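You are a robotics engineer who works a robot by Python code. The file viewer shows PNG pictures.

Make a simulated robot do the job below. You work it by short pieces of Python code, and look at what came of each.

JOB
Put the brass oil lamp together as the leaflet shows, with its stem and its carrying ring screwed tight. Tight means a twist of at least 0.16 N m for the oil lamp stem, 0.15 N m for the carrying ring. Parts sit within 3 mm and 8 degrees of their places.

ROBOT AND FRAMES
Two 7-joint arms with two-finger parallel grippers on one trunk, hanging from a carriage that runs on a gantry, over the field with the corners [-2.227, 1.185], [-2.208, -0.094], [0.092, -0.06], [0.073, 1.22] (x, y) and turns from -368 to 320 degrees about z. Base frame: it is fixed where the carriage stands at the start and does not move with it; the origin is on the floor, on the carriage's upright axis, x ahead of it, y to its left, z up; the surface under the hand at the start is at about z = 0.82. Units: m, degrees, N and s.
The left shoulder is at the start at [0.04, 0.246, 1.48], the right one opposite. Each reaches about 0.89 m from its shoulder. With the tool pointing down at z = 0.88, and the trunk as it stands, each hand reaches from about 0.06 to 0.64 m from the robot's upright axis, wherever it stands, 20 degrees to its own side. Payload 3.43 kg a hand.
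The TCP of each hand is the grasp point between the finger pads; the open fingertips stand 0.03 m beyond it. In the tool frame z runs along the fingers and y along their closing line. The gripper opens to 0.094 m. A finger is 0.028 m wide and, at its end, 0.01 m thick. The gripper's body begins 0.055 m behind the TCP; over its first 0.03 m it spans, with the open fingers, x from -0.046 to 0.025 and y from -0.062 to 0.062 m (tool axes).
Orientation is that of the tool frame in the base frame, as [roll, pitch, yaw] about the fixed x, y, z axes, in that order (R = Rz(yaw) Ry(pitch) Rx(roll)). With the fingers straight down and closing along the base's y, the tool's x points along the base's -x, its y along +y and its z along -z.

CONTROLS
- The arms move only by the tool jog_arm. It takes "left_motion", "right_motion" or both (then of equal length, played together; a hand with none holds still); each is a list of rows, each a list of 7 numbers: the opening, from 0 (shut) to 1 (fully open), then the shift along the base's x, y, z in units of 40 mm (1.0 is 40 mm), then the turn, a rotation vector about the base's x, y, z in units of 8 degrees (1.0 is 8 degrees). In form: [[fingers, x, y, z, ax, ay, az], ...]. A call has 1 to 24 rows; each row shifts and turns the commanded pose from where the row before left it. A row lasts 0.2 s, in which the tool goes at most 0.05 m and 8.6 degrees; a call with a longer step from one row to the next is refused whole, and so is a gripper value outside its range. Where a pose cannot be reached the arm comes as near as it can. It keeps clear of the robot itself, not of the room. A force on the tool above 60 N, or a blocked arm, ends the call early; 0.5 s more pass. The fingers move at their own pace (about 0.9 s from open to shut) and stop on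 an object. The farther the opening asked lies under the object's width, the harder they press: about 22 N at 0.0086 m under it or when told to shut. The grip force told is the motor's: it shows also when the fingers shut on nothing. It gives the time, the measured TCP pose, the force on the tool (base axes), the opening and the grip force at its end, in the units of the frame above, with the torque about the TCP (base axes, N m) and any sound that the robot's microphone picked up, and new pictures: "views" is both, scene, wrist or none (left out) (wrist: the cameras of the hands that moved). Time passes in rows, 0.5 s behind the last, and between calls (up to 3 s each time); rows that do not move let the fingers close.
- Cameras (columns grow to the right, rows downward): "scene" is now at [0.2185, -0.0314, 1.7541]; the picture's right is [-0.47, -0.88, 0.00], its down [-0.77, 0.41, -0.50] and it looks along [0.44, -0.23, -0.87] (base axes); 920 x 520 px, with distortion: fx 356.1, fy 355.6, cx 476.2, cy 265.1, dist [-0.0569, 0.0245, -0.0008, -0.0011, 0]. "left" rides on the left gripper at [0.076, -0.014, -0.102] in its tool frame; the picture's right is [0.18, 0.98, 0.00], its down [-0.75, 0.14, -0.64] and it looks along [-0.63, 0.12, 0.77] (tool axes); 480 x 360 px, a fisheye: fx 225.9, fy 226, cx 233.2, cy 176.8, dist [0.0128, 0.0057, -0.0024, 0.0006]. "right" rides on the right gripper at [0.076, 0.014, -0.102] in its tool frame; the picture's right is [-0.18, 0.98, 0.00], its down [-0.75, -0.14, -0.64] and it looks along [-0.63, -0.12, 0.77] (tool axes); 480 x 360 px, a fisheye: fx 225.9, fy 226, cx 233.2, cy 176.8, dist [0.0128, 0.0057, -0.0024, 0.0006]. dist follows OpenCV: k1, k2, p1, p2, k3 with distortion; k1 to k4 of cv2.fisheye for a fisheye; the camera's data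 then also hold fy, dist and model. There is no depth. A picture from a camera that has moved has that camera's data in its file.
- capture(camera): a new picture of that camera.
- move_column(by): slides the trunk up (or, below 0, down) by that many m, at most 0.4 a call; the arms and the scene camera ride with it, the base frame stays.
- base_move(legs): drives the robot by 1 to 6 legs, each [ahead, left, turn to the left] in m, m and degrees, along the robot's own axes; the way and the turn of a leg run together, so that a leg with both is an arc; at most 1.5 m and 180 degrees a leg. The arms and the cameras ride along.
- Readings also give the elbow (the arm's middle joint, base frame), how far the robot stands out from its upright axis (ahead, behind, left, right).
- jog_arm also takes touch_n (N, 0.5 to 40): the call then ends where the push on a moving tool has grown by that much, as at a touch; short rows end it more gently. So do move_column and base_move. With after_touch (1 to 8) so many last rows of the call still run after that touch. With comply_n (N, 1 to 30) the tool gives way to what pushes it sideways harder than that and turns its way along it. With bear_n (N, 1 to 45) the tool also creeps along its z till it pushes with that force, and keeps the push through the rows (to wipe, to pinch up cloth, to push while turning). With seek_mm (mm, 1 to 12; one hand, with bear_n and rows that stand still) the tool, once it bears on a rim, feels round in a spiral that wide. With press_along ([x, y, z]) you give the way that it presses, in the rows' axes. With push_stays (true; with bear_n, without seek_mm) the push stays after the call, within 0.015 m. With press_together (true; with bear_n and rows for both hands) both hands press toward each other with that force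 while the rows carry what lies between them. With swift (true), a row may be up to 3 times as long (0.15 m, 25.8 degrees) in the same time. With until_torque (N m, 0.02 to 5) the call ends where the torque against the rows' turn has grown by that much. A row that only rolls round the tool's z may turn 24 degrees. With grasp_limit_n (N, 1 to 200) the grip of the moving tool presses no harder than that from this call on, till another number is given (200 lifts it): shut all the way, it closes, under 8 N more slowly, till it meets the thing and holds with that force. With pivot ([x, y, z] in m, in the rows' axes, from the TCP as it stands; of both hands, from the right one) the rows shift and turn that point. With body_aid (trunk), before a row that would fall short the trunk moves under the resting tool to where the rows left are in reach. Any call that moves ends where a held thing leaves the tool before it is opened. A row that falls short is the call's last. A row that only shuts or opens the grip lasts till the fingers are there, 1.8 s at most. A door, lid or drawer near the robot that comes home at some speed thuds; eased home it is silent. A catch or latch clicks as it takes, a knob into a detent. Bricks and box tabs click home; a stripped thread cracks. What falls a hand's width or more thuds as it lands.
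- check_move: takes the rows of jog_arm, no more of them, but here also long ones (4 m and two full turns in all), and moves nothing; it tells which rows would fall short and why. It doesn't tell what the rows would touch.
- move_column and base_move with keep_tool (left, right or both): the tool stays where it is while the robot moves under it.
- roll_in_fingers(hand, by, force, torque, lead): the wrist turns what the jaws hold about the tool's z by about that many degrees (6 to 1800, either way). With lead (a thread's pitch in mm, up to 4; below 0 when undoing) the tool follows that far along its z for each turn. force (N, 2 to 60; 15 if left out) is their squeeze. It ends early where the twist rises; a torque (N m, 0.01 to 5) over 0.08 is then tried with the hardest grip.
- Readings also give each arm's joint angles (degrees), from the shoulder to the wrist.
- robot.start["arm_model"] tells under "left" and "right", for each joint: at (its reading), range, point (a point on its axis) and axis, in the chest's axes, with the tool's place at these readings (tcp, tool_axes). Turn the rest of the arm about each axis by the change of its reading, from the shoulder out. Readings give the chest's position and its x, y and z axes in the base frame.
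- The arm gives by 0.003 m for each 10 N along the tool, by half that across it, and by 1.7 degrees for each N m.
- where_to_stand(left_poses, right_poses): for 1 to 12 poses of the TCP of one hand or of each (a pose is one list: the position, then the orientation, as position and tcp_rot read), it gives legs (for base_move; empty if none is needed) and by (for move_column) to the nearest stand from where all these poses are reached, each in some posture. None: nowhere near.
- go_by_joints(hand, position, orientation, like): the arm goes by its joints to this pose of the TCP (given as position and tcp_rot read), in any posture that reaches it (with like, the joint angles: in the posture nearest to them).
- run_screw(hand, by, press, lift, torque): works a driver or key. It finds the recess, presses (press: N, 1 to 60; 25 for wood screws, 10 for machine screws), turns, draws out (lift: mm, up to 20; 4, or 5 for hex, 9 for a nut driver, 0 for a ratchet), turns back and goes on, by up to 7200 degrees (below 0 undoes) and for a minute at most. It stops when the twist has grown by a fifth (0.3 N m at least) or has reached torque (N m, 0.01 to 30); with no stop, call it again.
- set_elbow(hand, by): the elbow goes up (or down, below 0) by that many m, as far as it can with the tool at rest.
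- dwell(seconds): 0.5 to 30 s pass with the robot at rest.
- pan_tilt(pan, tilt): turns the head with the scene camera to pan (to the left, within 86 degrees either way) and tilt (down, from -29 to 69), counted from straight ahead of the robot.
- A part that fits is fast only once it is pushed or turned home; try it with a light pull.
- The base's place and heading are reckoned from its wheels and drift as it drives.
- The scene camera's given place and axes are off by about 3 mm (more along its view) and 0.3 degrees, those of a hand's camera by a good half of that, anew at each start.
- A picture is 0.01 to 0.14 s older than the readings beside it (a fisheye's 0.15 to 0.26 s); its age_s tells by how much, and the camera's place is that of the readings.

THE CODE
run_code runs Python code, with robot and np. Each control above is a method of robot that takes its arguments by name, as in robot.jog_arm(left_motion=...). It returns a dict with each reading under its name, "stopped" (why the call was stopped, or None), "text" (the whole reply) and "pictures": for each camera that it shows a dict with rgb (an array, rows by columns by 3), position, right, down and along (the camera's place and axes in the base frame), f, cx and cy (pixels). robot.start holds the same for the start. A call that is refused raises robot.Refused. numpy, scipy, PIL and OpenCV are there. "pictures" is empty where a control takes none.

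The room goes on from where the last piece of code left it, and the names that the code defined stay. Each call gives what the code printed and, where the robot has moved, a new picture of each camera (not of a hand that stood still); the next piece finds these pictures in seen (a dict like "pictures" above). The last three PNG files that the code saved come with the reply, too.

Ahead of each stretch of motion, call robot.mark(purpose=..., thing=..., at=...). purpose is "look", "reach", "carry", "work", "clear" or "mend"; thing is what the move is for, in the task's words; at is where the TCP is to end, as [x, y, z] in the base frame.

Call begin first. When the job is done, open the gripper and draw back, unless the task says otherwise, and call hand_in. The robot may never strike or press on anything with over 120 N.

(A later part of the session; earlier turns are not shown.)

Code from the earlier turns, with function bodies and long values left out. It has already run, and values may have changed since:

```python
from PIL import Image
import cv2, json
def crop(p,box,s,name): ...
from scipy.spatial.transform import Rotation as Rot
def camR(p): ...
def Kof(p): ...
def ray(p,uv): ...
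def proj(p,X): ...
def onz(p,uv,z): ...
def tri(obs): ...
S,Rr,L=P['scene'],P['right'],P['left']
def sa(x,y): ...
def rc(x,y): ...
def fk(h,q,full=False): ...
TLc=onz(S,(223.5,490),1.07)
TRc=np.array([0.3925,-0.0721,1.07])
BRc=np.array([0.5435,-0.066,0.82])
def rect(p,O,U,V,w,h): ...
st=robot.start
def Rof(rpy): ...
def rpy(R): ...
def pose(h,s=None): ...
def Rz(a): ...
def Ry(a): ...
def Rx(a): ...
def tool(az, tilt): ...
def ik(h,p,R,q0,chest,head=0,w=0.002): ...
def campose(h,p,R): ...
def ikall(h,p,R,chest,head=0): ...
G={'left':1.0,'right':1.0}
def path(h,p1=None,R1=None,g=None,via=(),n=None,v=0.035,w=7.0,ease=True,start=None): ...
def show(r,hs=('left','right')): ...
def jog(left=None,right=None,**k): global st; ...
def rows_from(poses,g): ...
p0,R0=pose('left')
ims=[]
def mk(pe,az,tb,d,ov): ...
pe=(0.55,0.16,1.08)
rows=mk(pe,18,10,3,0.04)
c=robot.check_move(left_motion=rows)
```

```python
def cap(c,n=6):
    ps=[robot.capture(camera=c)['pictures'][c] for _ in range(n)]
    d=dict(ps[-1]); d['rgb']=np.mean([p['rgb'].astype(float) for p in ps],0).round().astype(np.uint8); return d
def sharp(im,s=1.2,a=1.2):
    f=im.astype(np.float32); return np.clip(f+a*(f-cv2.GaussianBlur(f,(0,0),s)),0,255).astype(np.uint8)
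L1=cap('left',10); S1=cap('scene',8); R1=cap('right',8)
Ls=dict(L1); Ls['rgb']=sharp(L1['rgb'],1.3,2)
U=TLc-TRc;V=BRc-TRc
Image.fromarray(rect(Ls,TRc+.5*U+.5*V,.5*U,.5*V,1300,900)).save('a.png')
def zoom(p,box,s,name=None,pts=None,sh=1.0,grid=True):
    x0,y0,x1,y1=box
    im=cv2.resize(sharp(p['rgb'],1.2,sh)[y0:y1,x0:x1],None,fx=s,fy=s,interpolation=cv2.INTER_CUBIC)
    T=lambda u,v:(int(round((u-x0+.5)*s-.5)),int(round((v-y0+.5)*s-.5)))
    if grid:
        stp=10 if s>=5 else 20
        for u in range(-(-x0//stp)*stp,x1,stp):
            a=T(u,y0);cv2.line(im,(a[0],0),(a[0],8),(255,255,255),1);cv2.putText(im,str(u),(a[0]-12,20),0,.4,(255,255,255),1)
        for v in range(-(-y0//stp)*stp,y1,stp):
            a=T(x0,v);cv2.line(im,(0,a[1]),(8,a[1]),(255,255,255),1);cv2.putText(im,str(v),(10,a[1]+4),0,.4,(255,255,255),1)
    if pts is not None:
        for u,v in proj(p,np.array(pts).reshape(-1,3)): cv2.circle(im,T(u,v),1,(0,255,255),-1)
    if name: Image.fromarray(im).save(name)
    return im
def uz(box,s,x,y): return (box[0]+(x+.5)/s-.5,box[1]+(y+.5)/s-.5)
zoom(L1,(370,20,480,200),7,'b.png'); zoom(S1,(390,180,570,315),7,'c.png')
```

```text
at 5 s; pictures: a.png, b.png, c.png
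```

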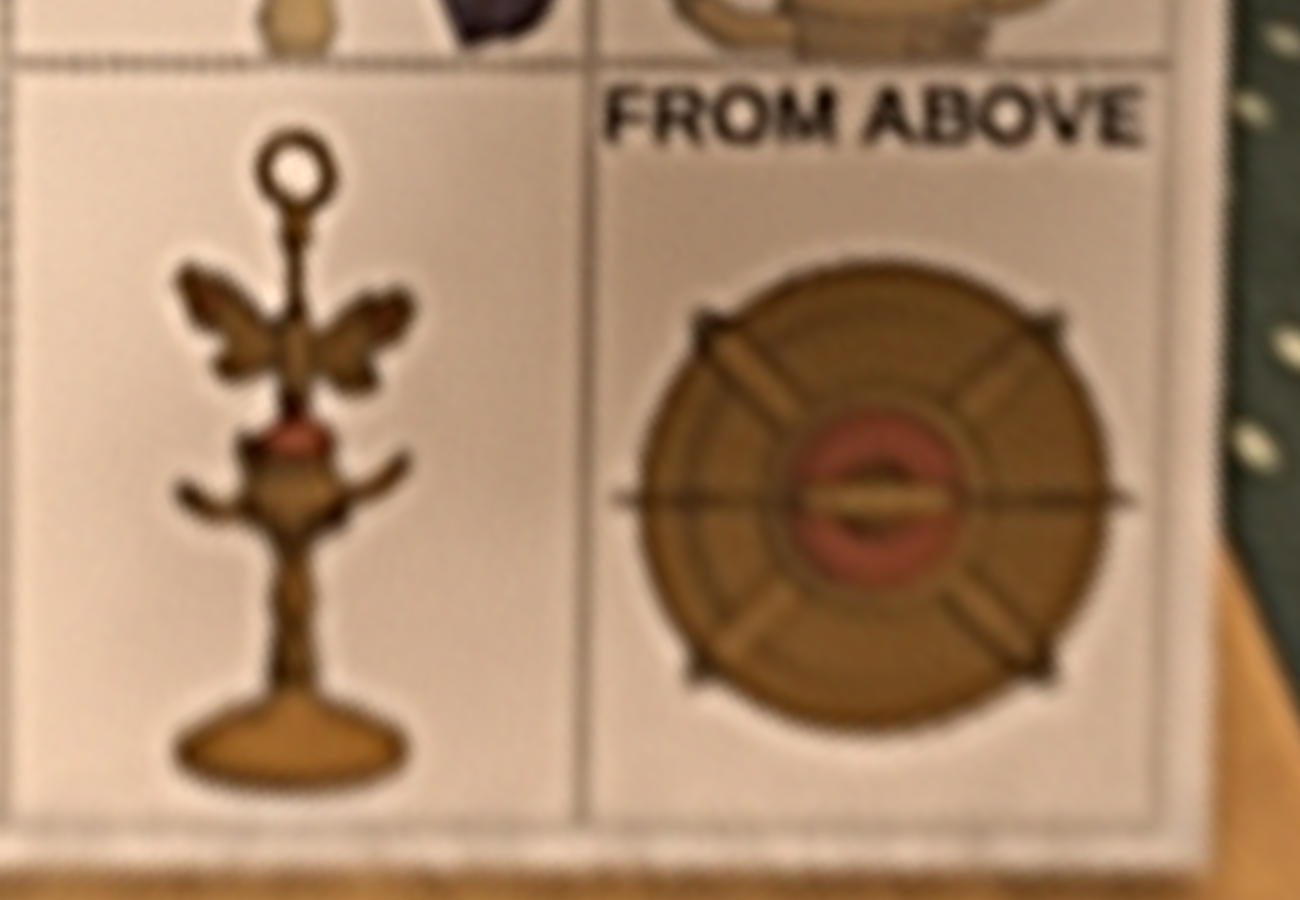

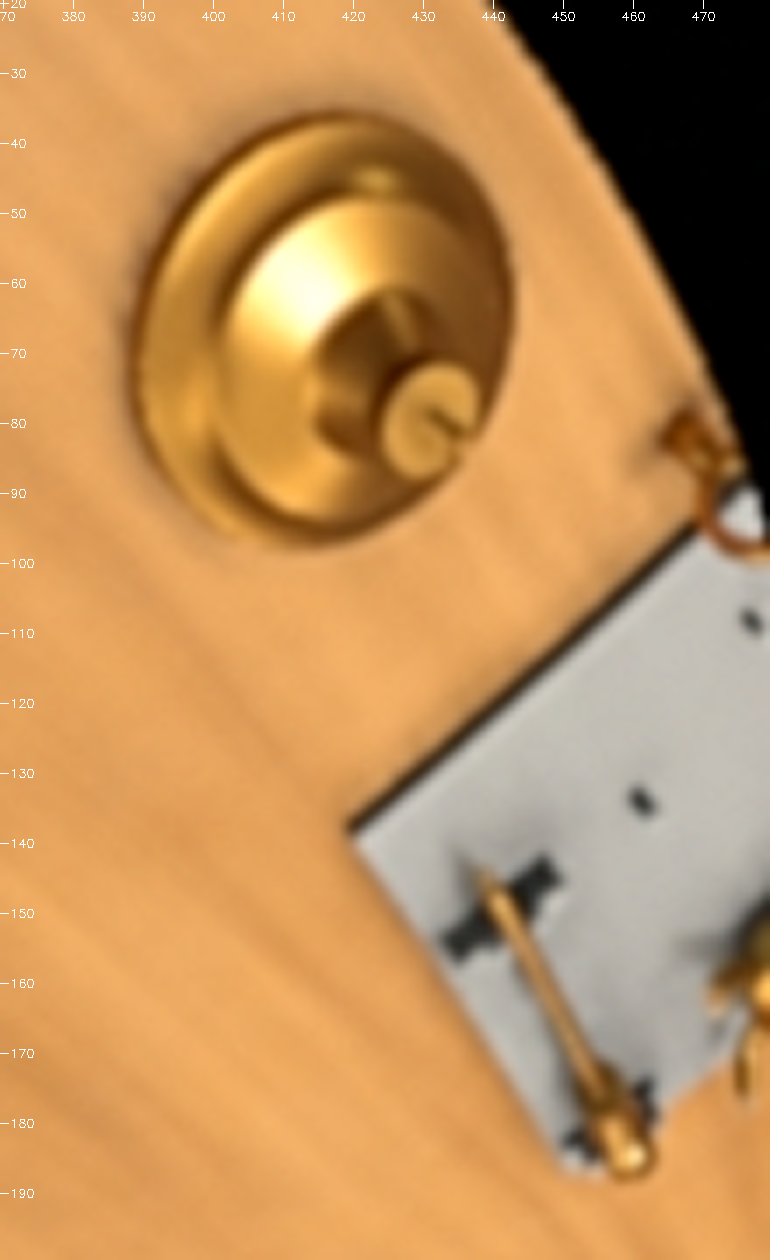

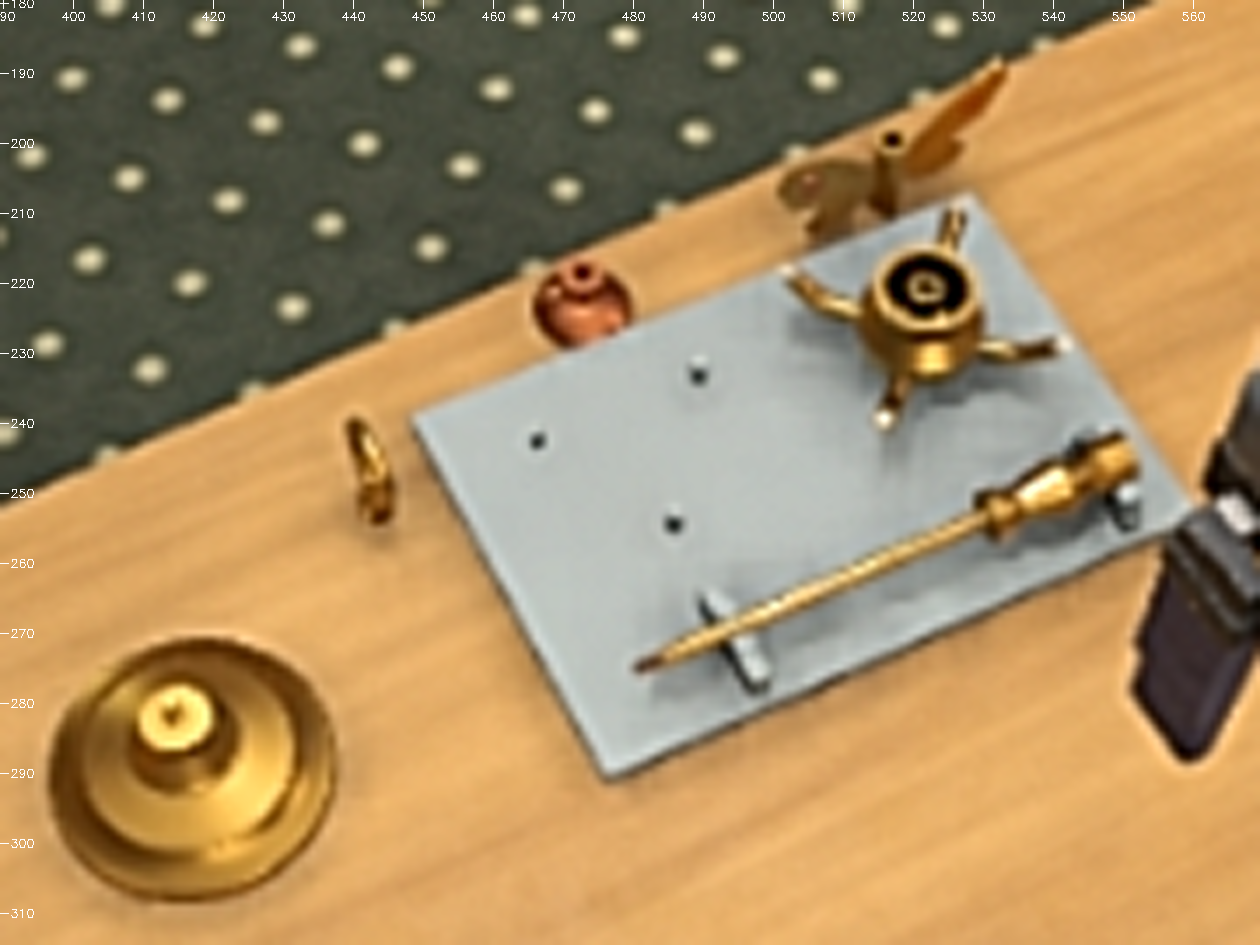

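```python
bl=lambda x,y:uz((370,20),7,x,y); bs=lambda x,y:uz((390,180),7,x,y)
print('boss top',tri([(L1,bl(431,419)),(S1,bs(176,717))]))
print('stud top',tri([(L1,bl(463,435)),(S1,bs(171,706))]))
print('mat NL',tri([(L1,bl(356,836)),(S1,bs(607,777))]))
print('tip',tri([(L1,bl(480,868)),(S1,bs(633,668)),(R1,rc(665,204))]))
print('peg3',tri([(L1,bl(642,802)),(S1,bs(674,524)),(R1,rc(557,302))]))
print('peg1',tri([(L1,bl(751,621)),(S1,bs(538,441)),(R1,rc(625,388))]))
print('stem end',tri([(L1,bl(632,1156)),(S1,bs(1132,452)),(R1,rc(157,268))]))
print('collar',tri([(L1,bl(598,1088)),(S1,bs(990,515)),(R1,rc(303,246))]))
print('ring base',tri([(L1,bl(680,428)),(S1,bs(380,512))]))
print('leaf BR',tri([(L1,(353,118)),(S1,(431,339.5)),(L,(186,102))]))
zoom(R1,(175,120,385,230),6,'a.png')
```

```text
boss top (array([ 0.7011, -0.0942,  0.8654]), [array([-0.8,  0.1]), array([-0.1, -0.5])])
stud top (array([ 0.7023, -0.0941,  0.8757]), [array([-1.5,  0.2]), array([-0.1, -0.9])])
mat NL (array([ 0.6148, -0.244 ,  0.8231]), [array([-0.9,  0.1]), array([-0.1, -0.8])])
tip (array([ 0.6439, -0.2699,  0.8477]), [array([0. , 0.4]), array([-0.6, -0.7]), array([-0.3, -1.1])])
peg3 (array([ 0.7059, -0.3239,  0.8326]), [array([-0.7,  0.4]), array([-0.6, -1. ]), array([-0.3, -0.6])])
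peg1 (array([ 0.7723, -0.2915,  0.8318]), [array([-0.5,  0.5]), array([-0.7, -0.9]), array([-0.3, -0.6])])
stem end (array([ 0.6356, -0.5106,  0.8488]), [array([-0.2,  0.4]), array([-1.1, -0.8]), array([-0.9, -1. ])])
collar (array([ 0.6373, -0.4392,  0.8486]), [array([-0.3,  0.3]), array([-0.9, -0.8]), array([-0.7, -0.9])])
ring base (array([ 0.7821, -0.2186,  0.8141]), [array([-1.3,  0.3]), array([-0.3, -0.9])])
leaf BR (array([ 0.544 , -0.0649,  0.8235]), [array([-2.4, -0.3]), array([-0.9, -0.8]), array([-2.4,  0. ])])
at 5 s; pictures: a.png
```

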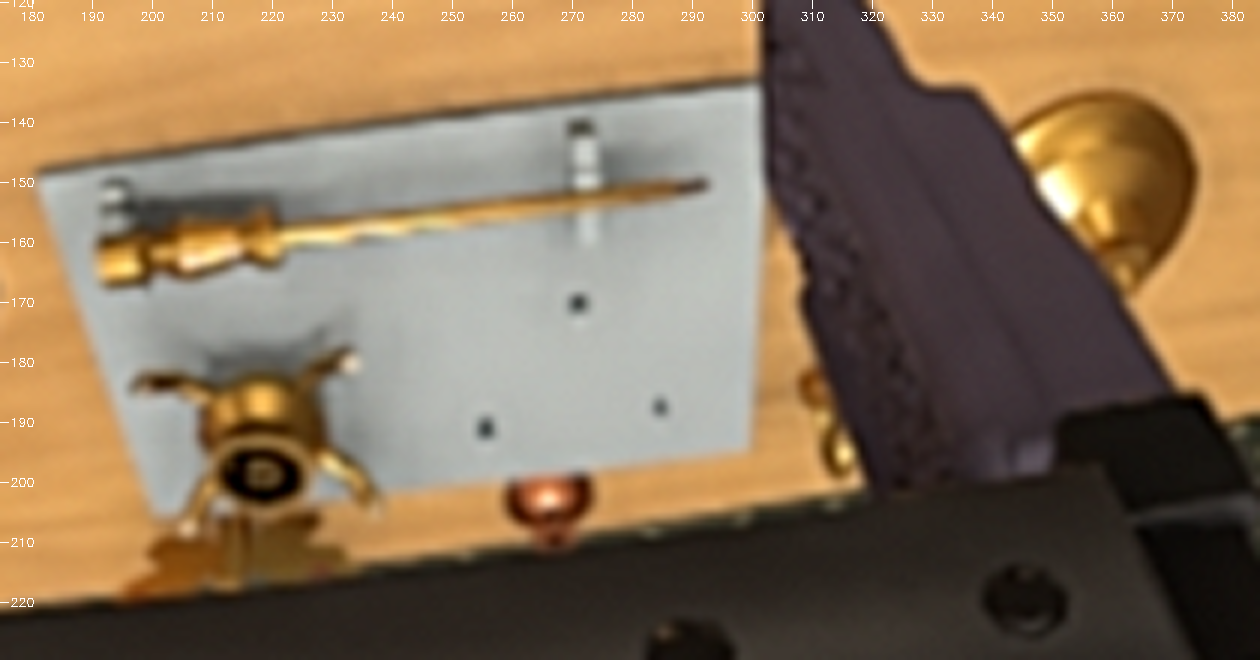

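```python
robot.mark(purpose='reach',thing='oil lamp stem',at=[0.40,-0.51,1.17])
st=robot.base_move(legs=[[0.094,-0.040,-15]]); show(st); print(st['text'][-300:])
L2=cap('left');S2=cap('scene');R2=cap('right')
print(S2['position'],st['chest axes'])
```

```text
t 7.0 stopped: None chest [0.0873, -0.0527, 1.4801] [0.0883, -0.0502, -15.0]
  left [0.6592, -0.0357, 1.0778] [-176.8, 8.9, 3.8] F [-0.2, 0.1, -0.1] M [0.0, 0.0, 0.04] gap 0.0936 0.2 
    q [28.4, -7.4, -1.8, 76.5, -11.6, -115.2, -145.3] elbow [0.3578, 0.0839, 1.1998]
  right [0.4032, -0.5149, 1.1701] [180.0, -0.1, 165.2] F [-0.9, -0.1, -0.8] M [-0.01, -0.01, -0.01] gap 0.0939 0.0 
    q [88.3, 66.3, -95.5, 110.8, -83.6, -3.1, 134.3] elbow [0.1488, -0.6307, 1.473]
 1.473]
trunk travel left (down, up): [-0.633, 0.148]
robot x, y, heading: [0.0883, -0.0502, -15.0]
stands out: [0.662, 0.094, 0.31, 0.617]
chest position: [0.0873, -0.0527, 1.4801]
chest axes: [[0.967, -0.2548, 0.0002], [0.2548, 0.967, -0.0002], [-0.0001, 0.0002, 1.0]]
head pan, tilt: [-28.2, 60.2]
[ 0.2909 -0.1386  1.7543] [[0.967, -0.2548, 0.0002], [0.2548, 0.967, -0.0002], [-0.0001, 0.0002, 1.0]]
at 7 s; pictures: scene, right, left
```

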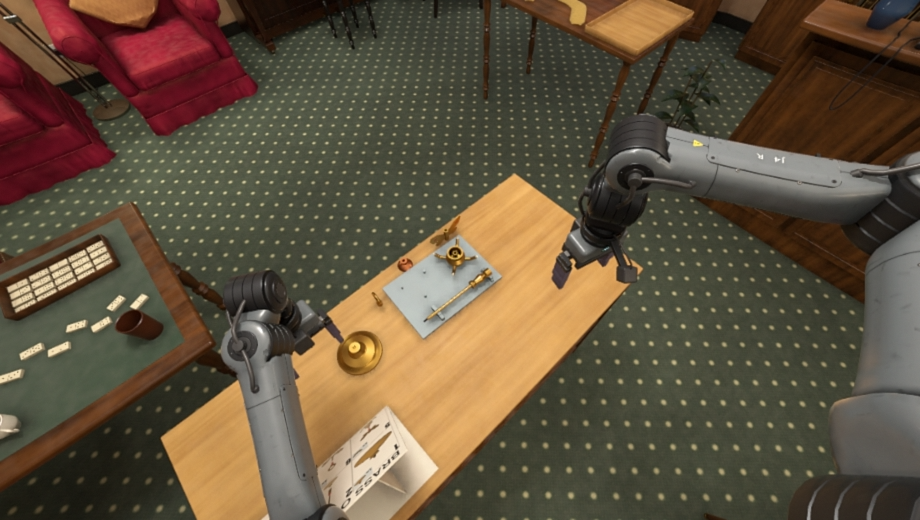

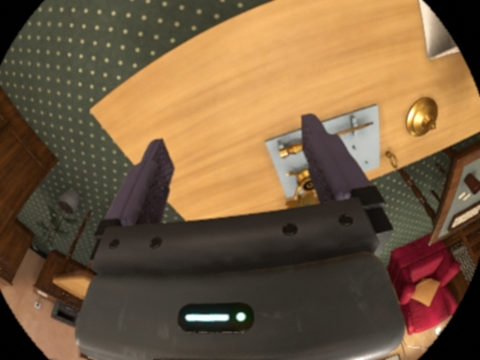

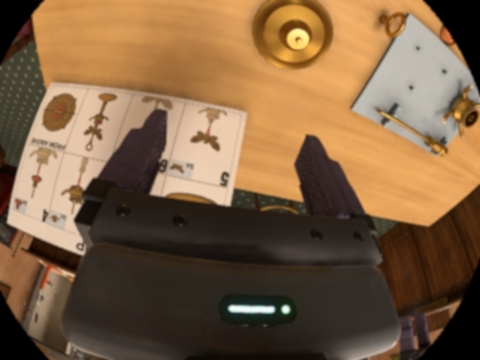

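```python
Ls=dict(L2); Ls['rgb']=sharp(L2['rgb'],1.3,1.5)
Image.fromarray(rect(Ls,TRc,U,V,1200,830)).save('a.png')
zoom(L2,(245,0,480,170),5,'b.png'); zoom(S2,(330,210,510,380),6,'c.png')
```

```text
at 7 s; pictures: a.png, b.png, c.png
```

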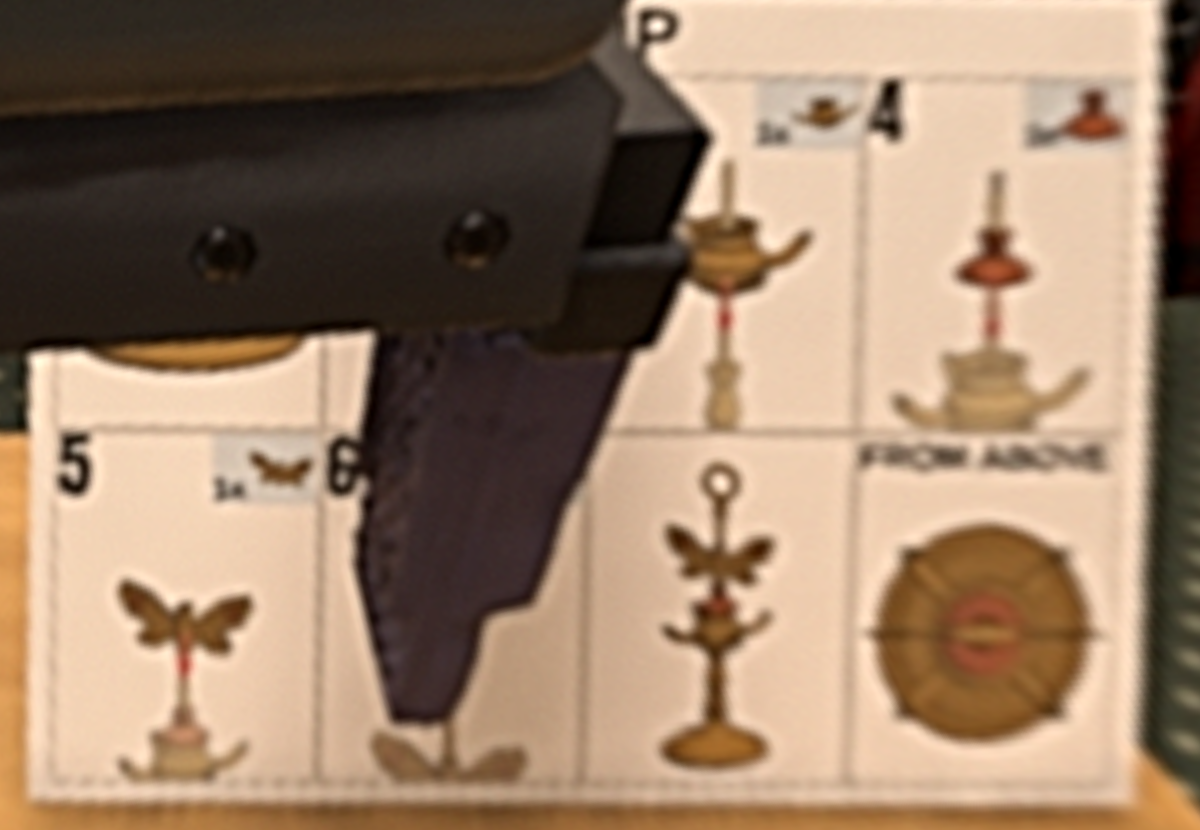

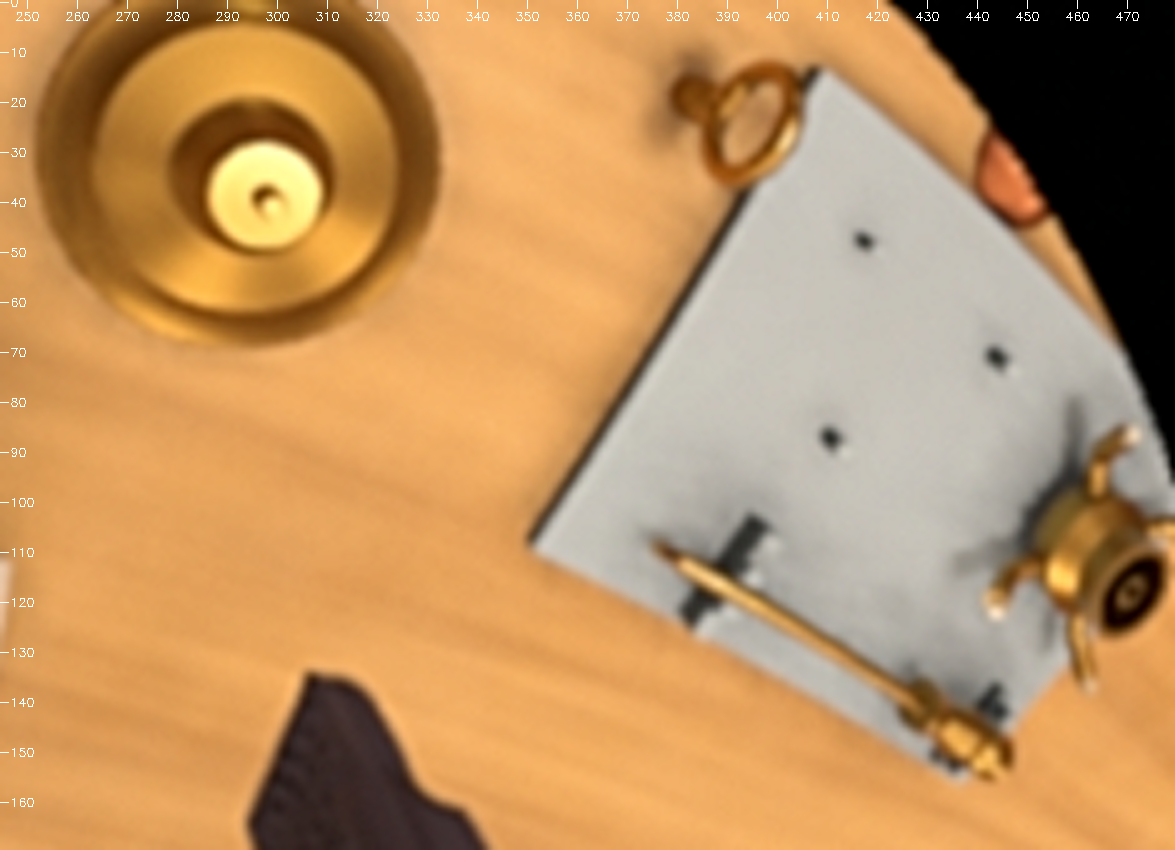

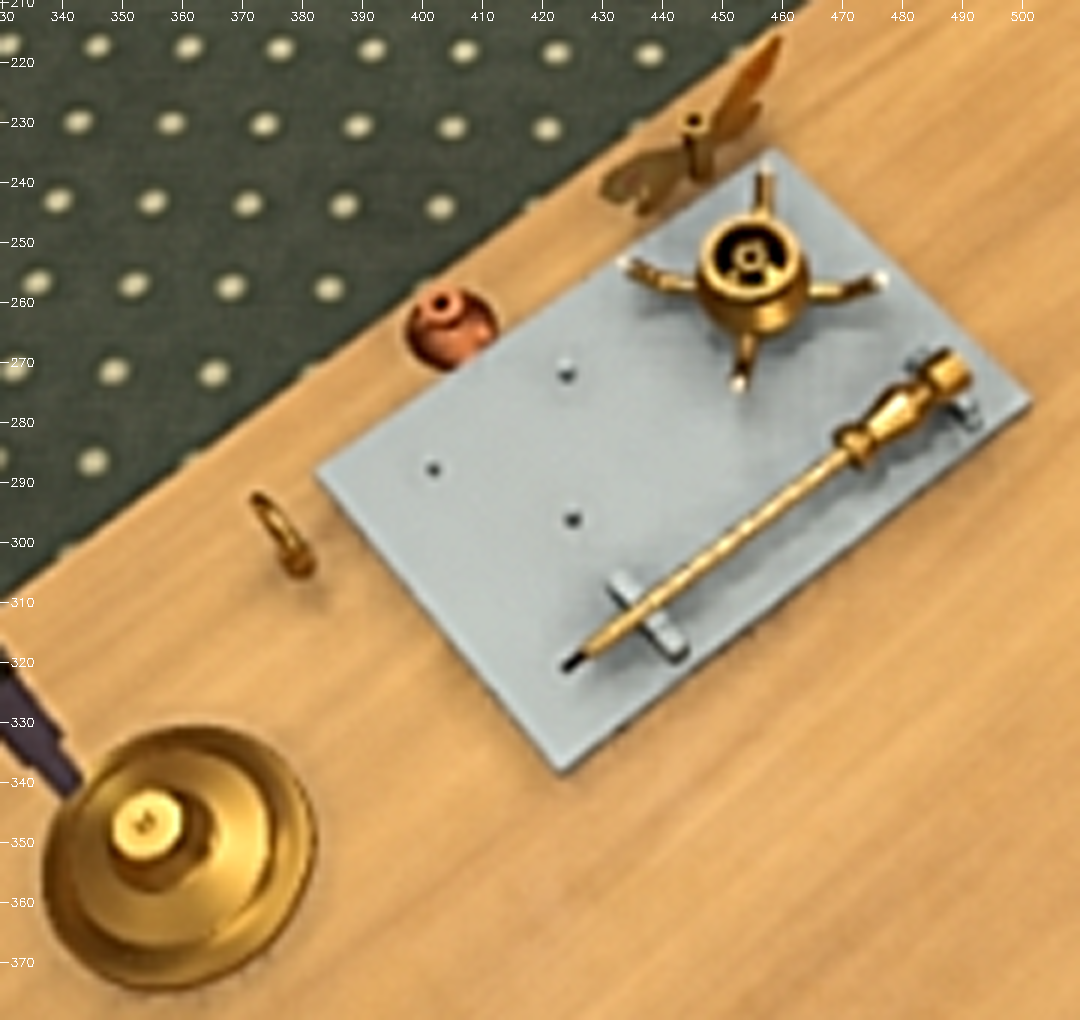

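```python
l2=lambda x,y:uz((245,0),5,x,y); s2=lambda x,y:uz((330,210),6,x,y)
for n,o in [('boss',[(L2,l2(265,194)),(S2,s2(147,824)),(L1,bl(431,419))]),('bossLL',[(L2,l2(265,194)),(L1,bl(431,419))]),
 ('tip',[(L2,l2(654,545)),(S2,s2(561,670))]),('collar',[(L2,l2(920,706)),(S2,s2(853,445))]),('end',[(L2,l2(997,760)),(S2,s2(963,361))]),
 ('matNL',[(L2,l2(535,548)),(S2,s2(560,773)),(R2,(376.5,105))]),('matFL',[(L2,l2(822,70)),(S2,s2(315,472))]),('fonttop',[(L2,l2(1131,592)),(S2,s2(750,257))]),
 ('wick1',[(L2,l2(1132,435)),(S2,s2(622,261))]),('wick2',[(L2,l2(995,609)),(S2,s2(738,386))]),('wick3',[(L2,l2(1089,688)),(S2,s2(881,279))]),
 ('ringbase',[(L2,l2(690,97)),(S2,s2(300,566))]),('ringc',[(L2,l2(752,124)),(S2,s2(274,520))])]:
    print(n,tri(o))
print('boss r',np.linalg.norm(onz(L2,l2(207,194),.865)-onz(L2,l2(323,194),.865))/2,'foot r',np.linalg.norm(onz(L2,l2(36,150),.822)-onz(L2,l2(441,150),.822))/2)
ch=np.array([0.0873,-0.0527,1.35]);hd=-14.8
for n,h,p,R,q0 in [('Lhover','left',(0.67,0.04,1.06),tool(105,-10),[90,30,-100,80,-80,0,60]),('Ltop','left',(0.70,-0.094,1.085),tool(105,0),[90,30,-100,80,-80,0,60]),
  ('pick','right',(0.638,-0.40,0.86),tool(-92,35),[70,30,-90,60,-30,0,40]),('set','right',(0.69,-0.1,0.99),tool(210,-55),[70,30,-90,60,-30,0,40]),('boss','right',(0.69,-0.1,0.865),tool(210,-55),[70,30,-90,60,-30,0,40])]:
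    print(n,ik(h,p,R,q0,ch,hd))
```

```text
boss (array([ 0.7006, -0.0928,  0.8668]), [array([-0.7,  0.2]), array([-0.1, -0.9]), array([-0.9,  0.2])])
bossLL (array([ 0.7016, -0.0931,  0.8679]), [array([-0. , -0.2]), array([-0. ,  0.2])])
tip (array([ 0.642 , -0.2698,  0.8465]), [array([-1.1,  0.1]), array([ 0.1, -0.7])])
collar (array([ 0.6358, -0.4423,  0.8463]), [array([-0.5,  0. ]), array([-0. , -0.4])])
end (array([ 0.633 , -0.5121,  0.8483]), [array([-0.8,  0. ]), array([-0.1, -0.7])])
matNL (array([ 0.6149, -0.2431,  0.825 ]), [array([-0.6, -0.1]), array([-0.1, -1.8]), array([ 0.3, -1.6])])
matFL (array([ 0.8117, -0.2488,  0.8245]), [array([-1.2,  0.3]), array([-0.1, -0.7])])
fonttop (array([ 0.7355, -0.4659,  0.8749]), [array([-1.2,  0.1]), array([-0.2, -0.9])])
wick1 (array([ 0.7821, -0.4225,  0.8627]), [array([-0.9,  0.2]), array([-0.2, -0.6])])
wick2 (array([ 0.692 , -0.4195,  0.8608]), [array([-1.2,  0.1]), array([-0.1, -0.9])])
wick3 (array([ 0.6896, -0.51  ,  0.8607]), [array([-1.2,  0.1]), array([-0.2, -0.9])])
ringbase (array([ 0.7795, -0.2153,  0.8172]), [array([-1.2,  0.3]), array([ 0. , -0.7])])
ringc (array([ 0.7812, -0.2145,  0.861 ]), [array([ 0.6, -0.1]), array([0. , 0.3])])
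boss r 0.015270091218762341 foot r 0.05991581770210202
Lhover (array([ 89.,  45., -93.,  93., -76.,   1.,  77.]), 0.0, array([0.497 , 0.3193, 1.3436]))
Ltop (array([  95.,   13., -101.,   60.,  -84.,   10.,   77.]), 0.0, array([0.5254, 0.1321, 1.3761]))
pick (array([ 63.,  -7., -71.,  10., -59., -59., -10.]), 0.0, array([ 0.3723, -0.308 ,  1.2082]))
set (array([ 55.,  16., -79.,  82., -19., -30.,  69.]), 0.0, array([ 0.3147, -0.4361,  1.1652]))
boss (array([ 46.,   9., -83.,  62.,  -6., -18.,  58.]), 0.0, array([ 0.2973, -0.3869,  1.1187]))
at 7 s; pictures: none, as the robot has not moved
```

```python
robot.mark(purpose='reach',thing='oil lamp stem',at=[0.403,-0.515,1.0])
st=robot.set_elbow(hand='left',by=0.2); show(st,['left'])
if st['left_elbow'][2]>1.35:
    st=robot.move_column(by=-0.17,keep_tool='left'); show(st)
```

```text
t 7.4 stopped: None chest [0.0875, -0.0527, 1.4801] [0.0886, -0.0504, -15.0]
  left [0.6594, -0.0358, 1.0778] [-176.8, 8.9, 3.8] F [0.0, 0.2, -0.5] M [-0.02, -0.01, 0.01] gap 0.0936 0.0 
    q [28.4, -7.4, -1.8, 76.5, -11.6, -115.2, -145.3] elbow [0.3575, 0.0831, 1.1976]
  {'left hand out of reach, approached as far as the arm can': 'row 1'}
at 7 s; pictures: scene
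```

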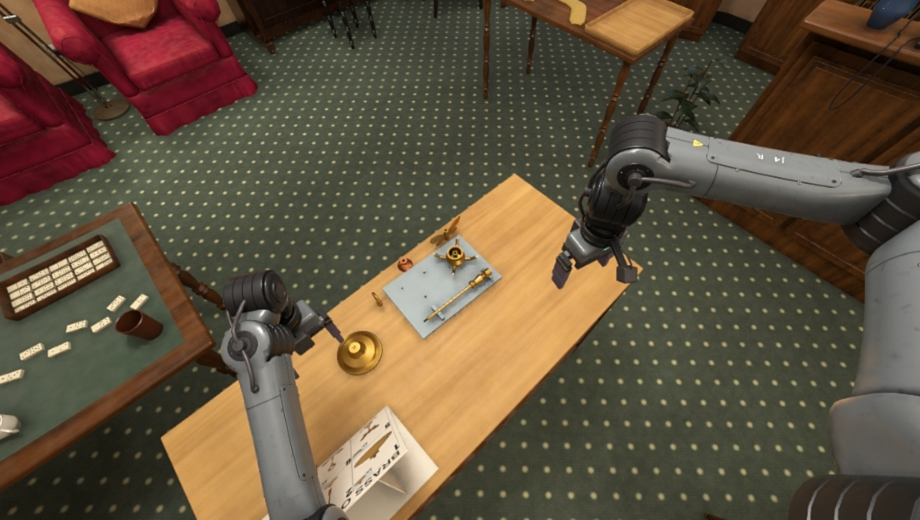

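```python
ch=np.array(st['chest position'])
pL=(0.68,0.04,1.225);RL=tool(95,-10)
q,e,el=ik('left',pL,RL,[92,40,-97,85,-76,0,60],ch,hd);print(q,e,el)
qa=np.array(st['left_joint angles'])
for u in np.linspace(0,1,9):
    a,b,pts=fk('left',qa+(q-qa)*u,True); print(Rz(hd)@a+ch,Rz(hd)@pts[3]+ch)
c=campose('left',np.array(pL)-[0,0,.17],RL)
print(proj(c,[[.7016,-.093,.867],[.7016,-.093,.90],[.7016,-.093,.98]]))
```

```text
[ 93.  44. -94.  89. -80.   7.  66.] 0.0 [0.5003 0.312  1.4937]
[ 0.6594 -0.037   1.0779] [0.3587 0.0841 1.1996]
[ 0.7477 -0.0717  1.1571] [0.4041 0.1049 1.2259]
[ 0.7951 -0.1196  1.2372] [0.4431 0.1277 1.2588]
[ 0.8043 -0.1659  1.292 ] [0.4747 0.1529 1.2966]
[ 0.7898 -0.1923  1.3087] [0.4979 0.1807 1.3374]
[ 0.7673 -0.1836  1.2919] [0.5121 0.211  1.3794]
[ 0.7438 -0.1345  1.2592] [0.517  0.2435 1.4206]
[ 0.7163 -0.0522  1.2306] [0.5128 0.2778 1.4587]
[0.6773 0.0455 1.219 ] [0.4998 0.3132 1.4918]
[[225.9815 136.0779]
 [224.7515 150.2823]
 [221.0988 194.4762]]
at 7 s; pictures: none, as the robot has not moved
```

```python
pL=(0.69,0.04,1.055);RL=Ry(-4)@tool(95,-10)
rows=path('left',pL,RL); c=robot.check_move(left_motion=rows); print(c['text'])
if 'every row' in c['text']:
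    robot.mark(purpose='reach',thing='oil lamp stem',at=list(pL))
    jog(left=rows)
    st=robot.set_elbow(hand='left',by=0.22); show(st,['left'])
    if st['left_elbow'][2]>1.35:
        robot.mark(purpose='reach',thing='oil lamp stem',at=[0.403,-0.515,1.0])
        st=robot.move_column(by=-0.16,keep_tool='left'); show(st)
```

```text
every row is in reach
t 10.9 stopped: None chest [0.0876, -0.0527, 1.4801] [0.0887, -0.0504, -15.0]
  left [0.6899, 0.0378, 1.0544] [175.9, 10.4, 94.2] F [-0.5, -0.8, -0.4] M [0.03, 0.02, 0.02] gap 0.0936 0.1 
    q [20.2, -4.3, 3.8, 86.4, 20.4, -100.0, -93.0] elbow [0.3227, 0.1148, 1.173]
  {"left joints allow a turn about the tool's z of": [150.0, -80.0]}
t 12.5 stopped: None chest [0.0875, -0.0528, 1.4803] [0.0887, -0.0504, -15.0]
  left [0.6895, 0.0379, 1.0541] [175.9, 10.4, 94.1] F [-0.3, -0.7, 0.5] M [-0.01, 0.02, 0.01] gap 0.0936 0.1 
    q [28.9, 2.8, -13.8, 74.2, 80.1, -106.1, -137.7] elbow [0.3774, 0.1331, 1.1988]
  {'left hand out of reach, approached as far as the arm can': 'row 1'}
at 12 s; pictures: scene, left
```

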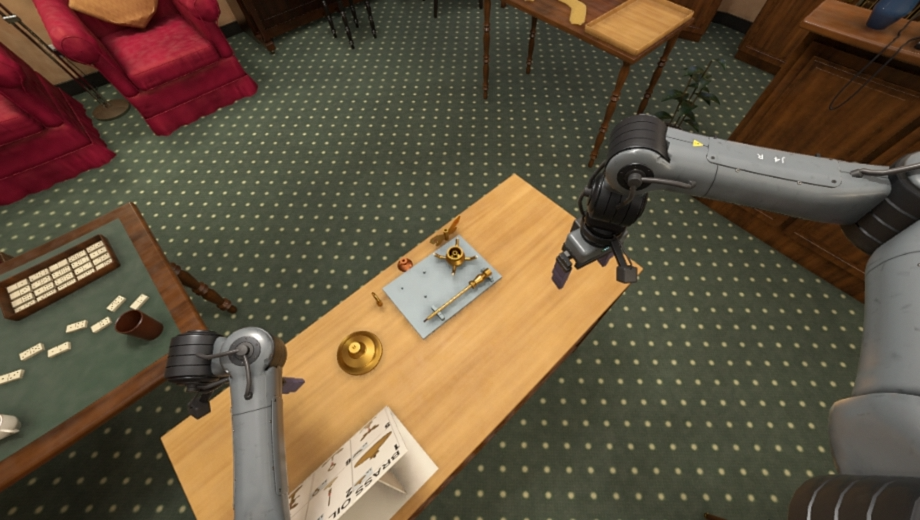

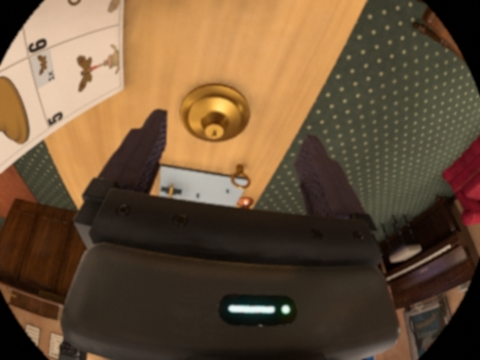

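```python
L3=cap('left')
ch=np.array(st['chest position'])
pL=(0.69,0.03,1.21);RL=Ry(-4)@tool(95,-10)
q,e,el=ik('left',pL,RL,[85,36,-88,85,-72,0,60],ch,hd);print(q,e,el)
qa=np.array(st['left_joint angles'])
for u in np.linspace(0,1,9):
    a,b,pts=fk('left',qa+(q-qa)*u,True); print(Rz(hd)@a+ch,Rz(hd)@pts[3]+ch)
zoom(L3,(150,75,280,215),7,'a.png');
```

```text
[ 88.  43. -89.  89. -79.  -1.  65.] 0.0 [0.5021 0.3081 1.4729]
[0.6896 0.038  1.0543] [0.3754 0.1352 1.1984]
[0.7806 0.048  1.1403] [0.4132 0.1509 1.2254]
[0.8528 0.0181 1.2443] [0.4456 0.1681 1.2569]
[ 0.8853 -0.0469  1.3329] [0.472  0.1872 1.2917]
[ 0.8773 -0.1207  1.3737] [0.4919 0.208  1.3287]
[ 0.8432 -0.1669  1.3562] [0.5048 0.2307 1.3665]
[ 0.7985 -0.1569  1.2986] [0.5108 0.255  1.4038]
[ 0.7486 -0.0844  1.2368] [0.5099 0.2807 1.4392]
[0.6889 0.031  1.2052] [0.5023 0.3075 1.4714]
at 12 s; pictures: a.png
```

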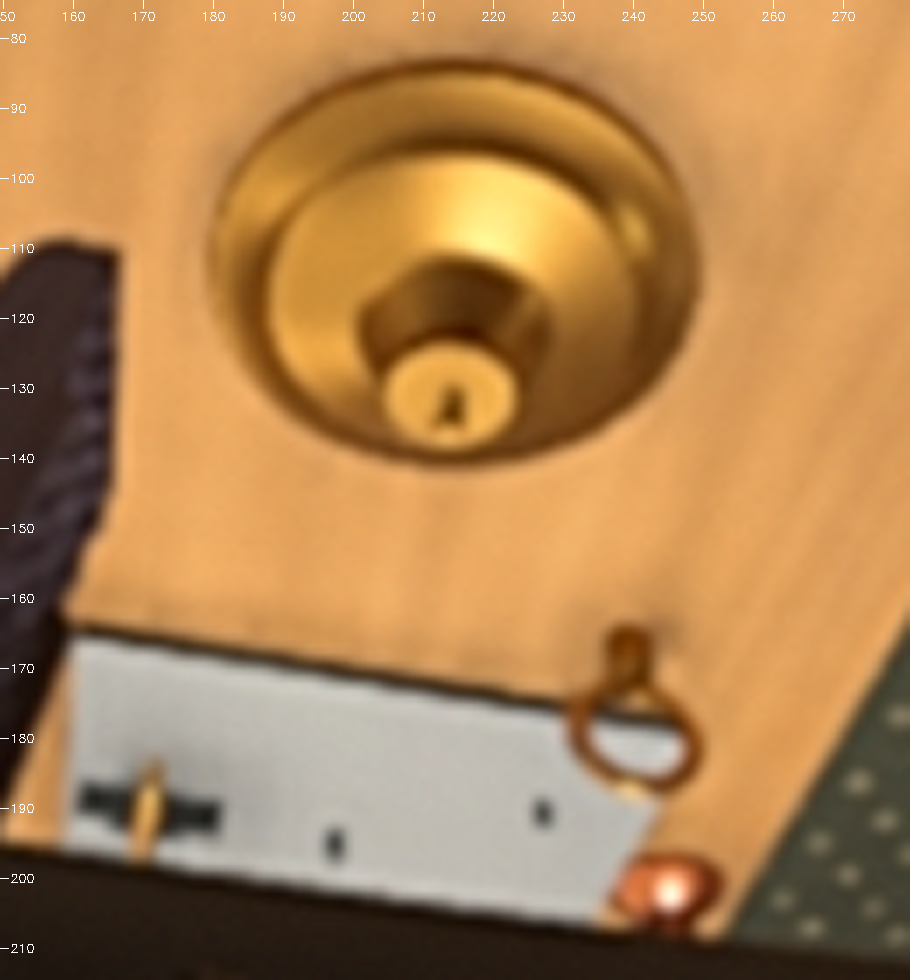

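```python
robot.mark(purpose='reach',thing='oil lamp stem',at=list(pL))
try:
    st=robot.go_by_joints(hand='left',position=list(pL),orientation=list(map(float,rpy(RL))),like=list(map(float,q))); show(st,['left'])
    if st['left_elbow'][2]>1.42:
        robot.mark(purpose='reach',thing='oil lamp stem',at=[0.403,-0.515,1.01])
        st=robot.move_column(by=-0.16); show(st)
        L4=cap('left');S4=cap('scene');R4=cap('right')
except robot.Refused as e: print(e)
```

```text
t 19.4 stopped: None chest [0.088, -0.0536, 1.4794] [0.0887, -0.0504, -15.0]
  left [0.69, 0.0295, 1.2108] [176.2, 10.1, 94.4] F [-0.3, 0.4, -0.4] M [-0.02, 0.01, -0.01] gap 0.0936 0.1 
    q [93.1, 42.9, -95.6, 89.8, -75.5, 2.8, 66.9] elbow [0.5034, 0.3048, 1.4887]
t 21.6 stopped: None chest [0.0878, -0.053, 1.3188] [0.0887, -0.0504, -15.0]
  left [0.6916, 0.0303, 1.0496] [176.1, 10.2, 94.3] F [-0.2, -0.3, -0.6] M [-0.03, 0.02, -0.01] gap 0.0936 0.1 
    q [92.3, 42.9, -94.6, 89.6, -76.1, 2.3, 66.5] elbow [0.5016, 0.3086, 1.3296]
  right [0.404, -0.5138, 1.0123] [179.9, -0.1, 165.2] F [-1.1, 0.2, -0.4] M [0.0, 0.02, -0.02] gap 0.0939 0.2 
    q [88.0, 66.5, -95.0, 110.9, -83.9, -3.1, 134.3] elbow [0.1461, -0.6294, 1.3093]
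at 22 s; pictures: scene, right, left
```

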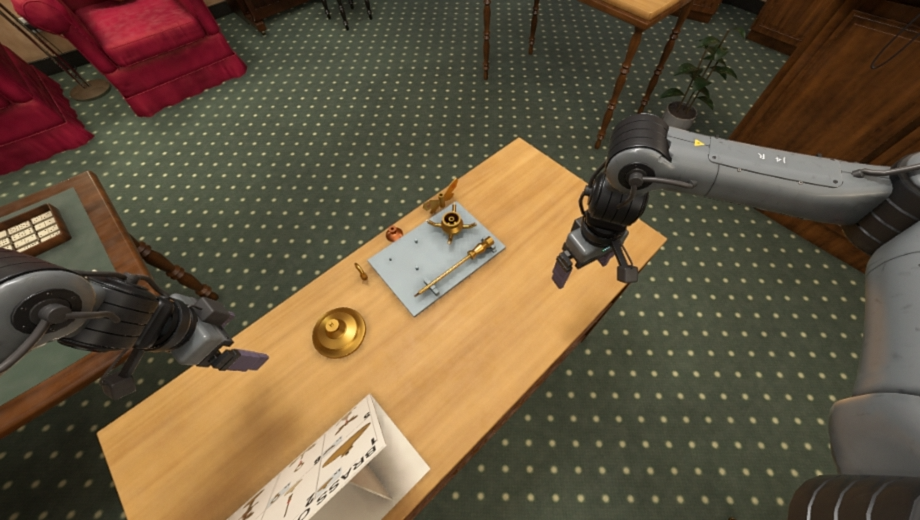

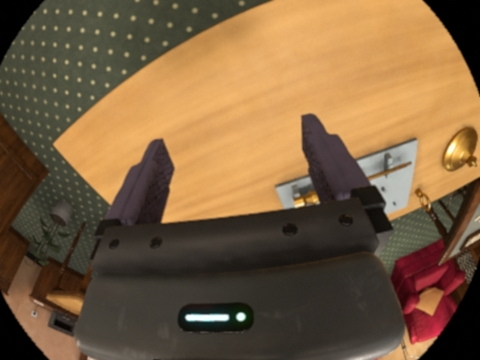

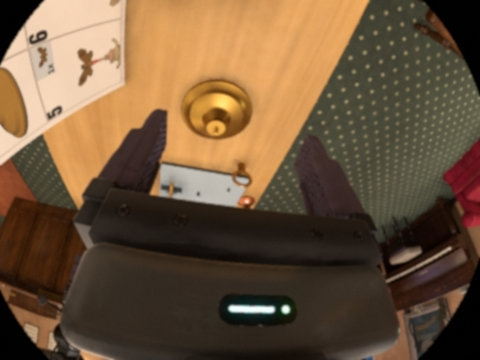

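```python
Rp=tool(-92,35); pg=np.array([0.637,-0.400,0.859])
pre=pg+[0,0,0.065]
rows=path('right',pre,Rp,g=0.45,via=[(0.60,-0.42,1.02)]); c=robot.check_move(right_motion=rows+[[.45,0,0,-0.065/.04,0,0,0]]); print(len(rows),c['text'])
if 'every row' in c['text']:
    robot.mark(purpose='reach',thing='oil lamp stem',at=list(map(float,pg)))
    jog(right=rows)
    R5=cap('right');S5=cap('scene')
    a=np.array([.633,-.512,.847]);b=np.array([.642,-.270,.847])
    zoom(R5,(120,0,360,240),4,'a.png',pts=[a+(b-a)*u for u in np.linspace(0,1,25)])
```

```text
17 every row is in reach
t 25.4 stopped: None chest [0.088, -0.0532, 1.3192] [0.0887, -0.0504, -15.0]
  right [0.6364, -0.4004, 0.9236] [-179.8, -34.8, -92.0] F [0.4, 0.8, 0.4] M [0.0, 0.01, -0.02] gap 0.0421 0.2 
    q [87.6, -8.4, -142.3, 43.2, -74.9, 9.3, 42.9] elbow [0.4, -0.3214, 1.2815]
  {"right joints allow a turn about the tool's z of": [140.0, -210.0]}
at 25 s; pictures: scene, right, a.png
```

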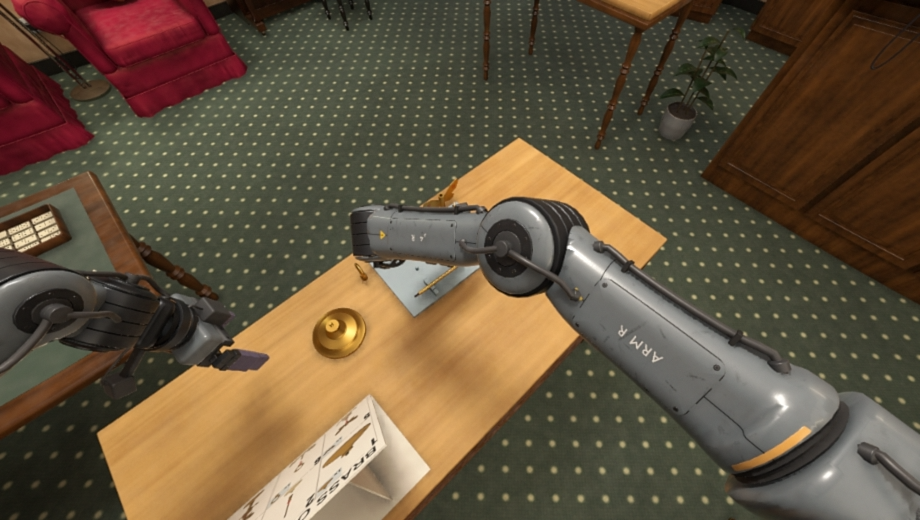

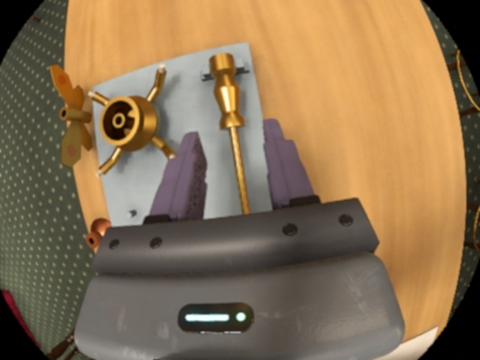

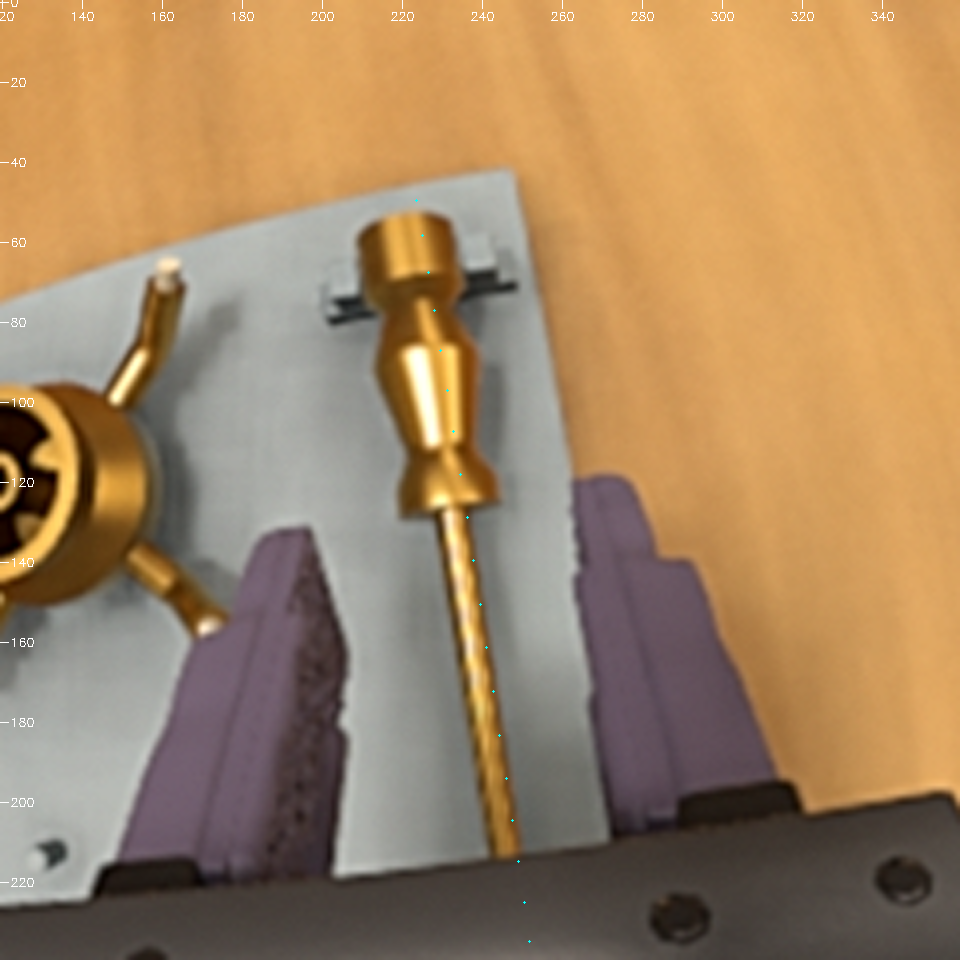

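```python
r5=lambda x,y:uz((120,0),4,x,y)
for n,xy in [('collar',(451,510)),('rod',(503,850)),('end',(404,228))]: print(n,onz(R5,r5(*xy),.847))
print('rod d',np.linalg.norm(onz(R5,r5(488,852),.847)-onz(R5,r5(519,848),.847)),'base d',np.linalg.norm(onz(R5,r5(358,260),.847)-onz(R5,r5(457,246),.847)))
p,R=pose('right')
def ontool(c,uv,axis,val,h='right',ps=None):
    p,R=ps or pose(h); o=R.T@(c['position']-p); d=R.T@ray(c,uv); return o+d*(val-o[axis])/d[axis]
print(R.T@(R5['position']-p))
for xy in [(310,528),(573,481)]: print(ontool(R5,r5(*xy),2,0.03))
for xy in [(310,528),(348,660),(345,738),(335,870)]: print('edge',ontool(R5,r5(*xy),1,-0.021))
zoom(R5,(40,55,190,260),5,'a.png'); zoom(S4,(345,170,510,320),7,'b.png');
```

```text
collar [ 0.6392 -0.4335  0.847 ]
rod [ 0.642 -0.354  0.847]
end [ 0.6372 -0.505   0.847 ]
rod d 0.0073435243597428715 base d 0.024077958462828584
[ 0.0772  0.0143 -0.1032]
[ 0.011  -0.0224  0.03  ]
[0.0114 0.0218 0.03  ]
edge [ 0.0136 -0.021   0.0247]
edge [-0.0117 -0.021   0.0224]
edge [-0.0154 -0.021   0.006 ]
edge [-0.018  -0.021  -0.0197]
at 25 s; pictures: a.png, b.png
```

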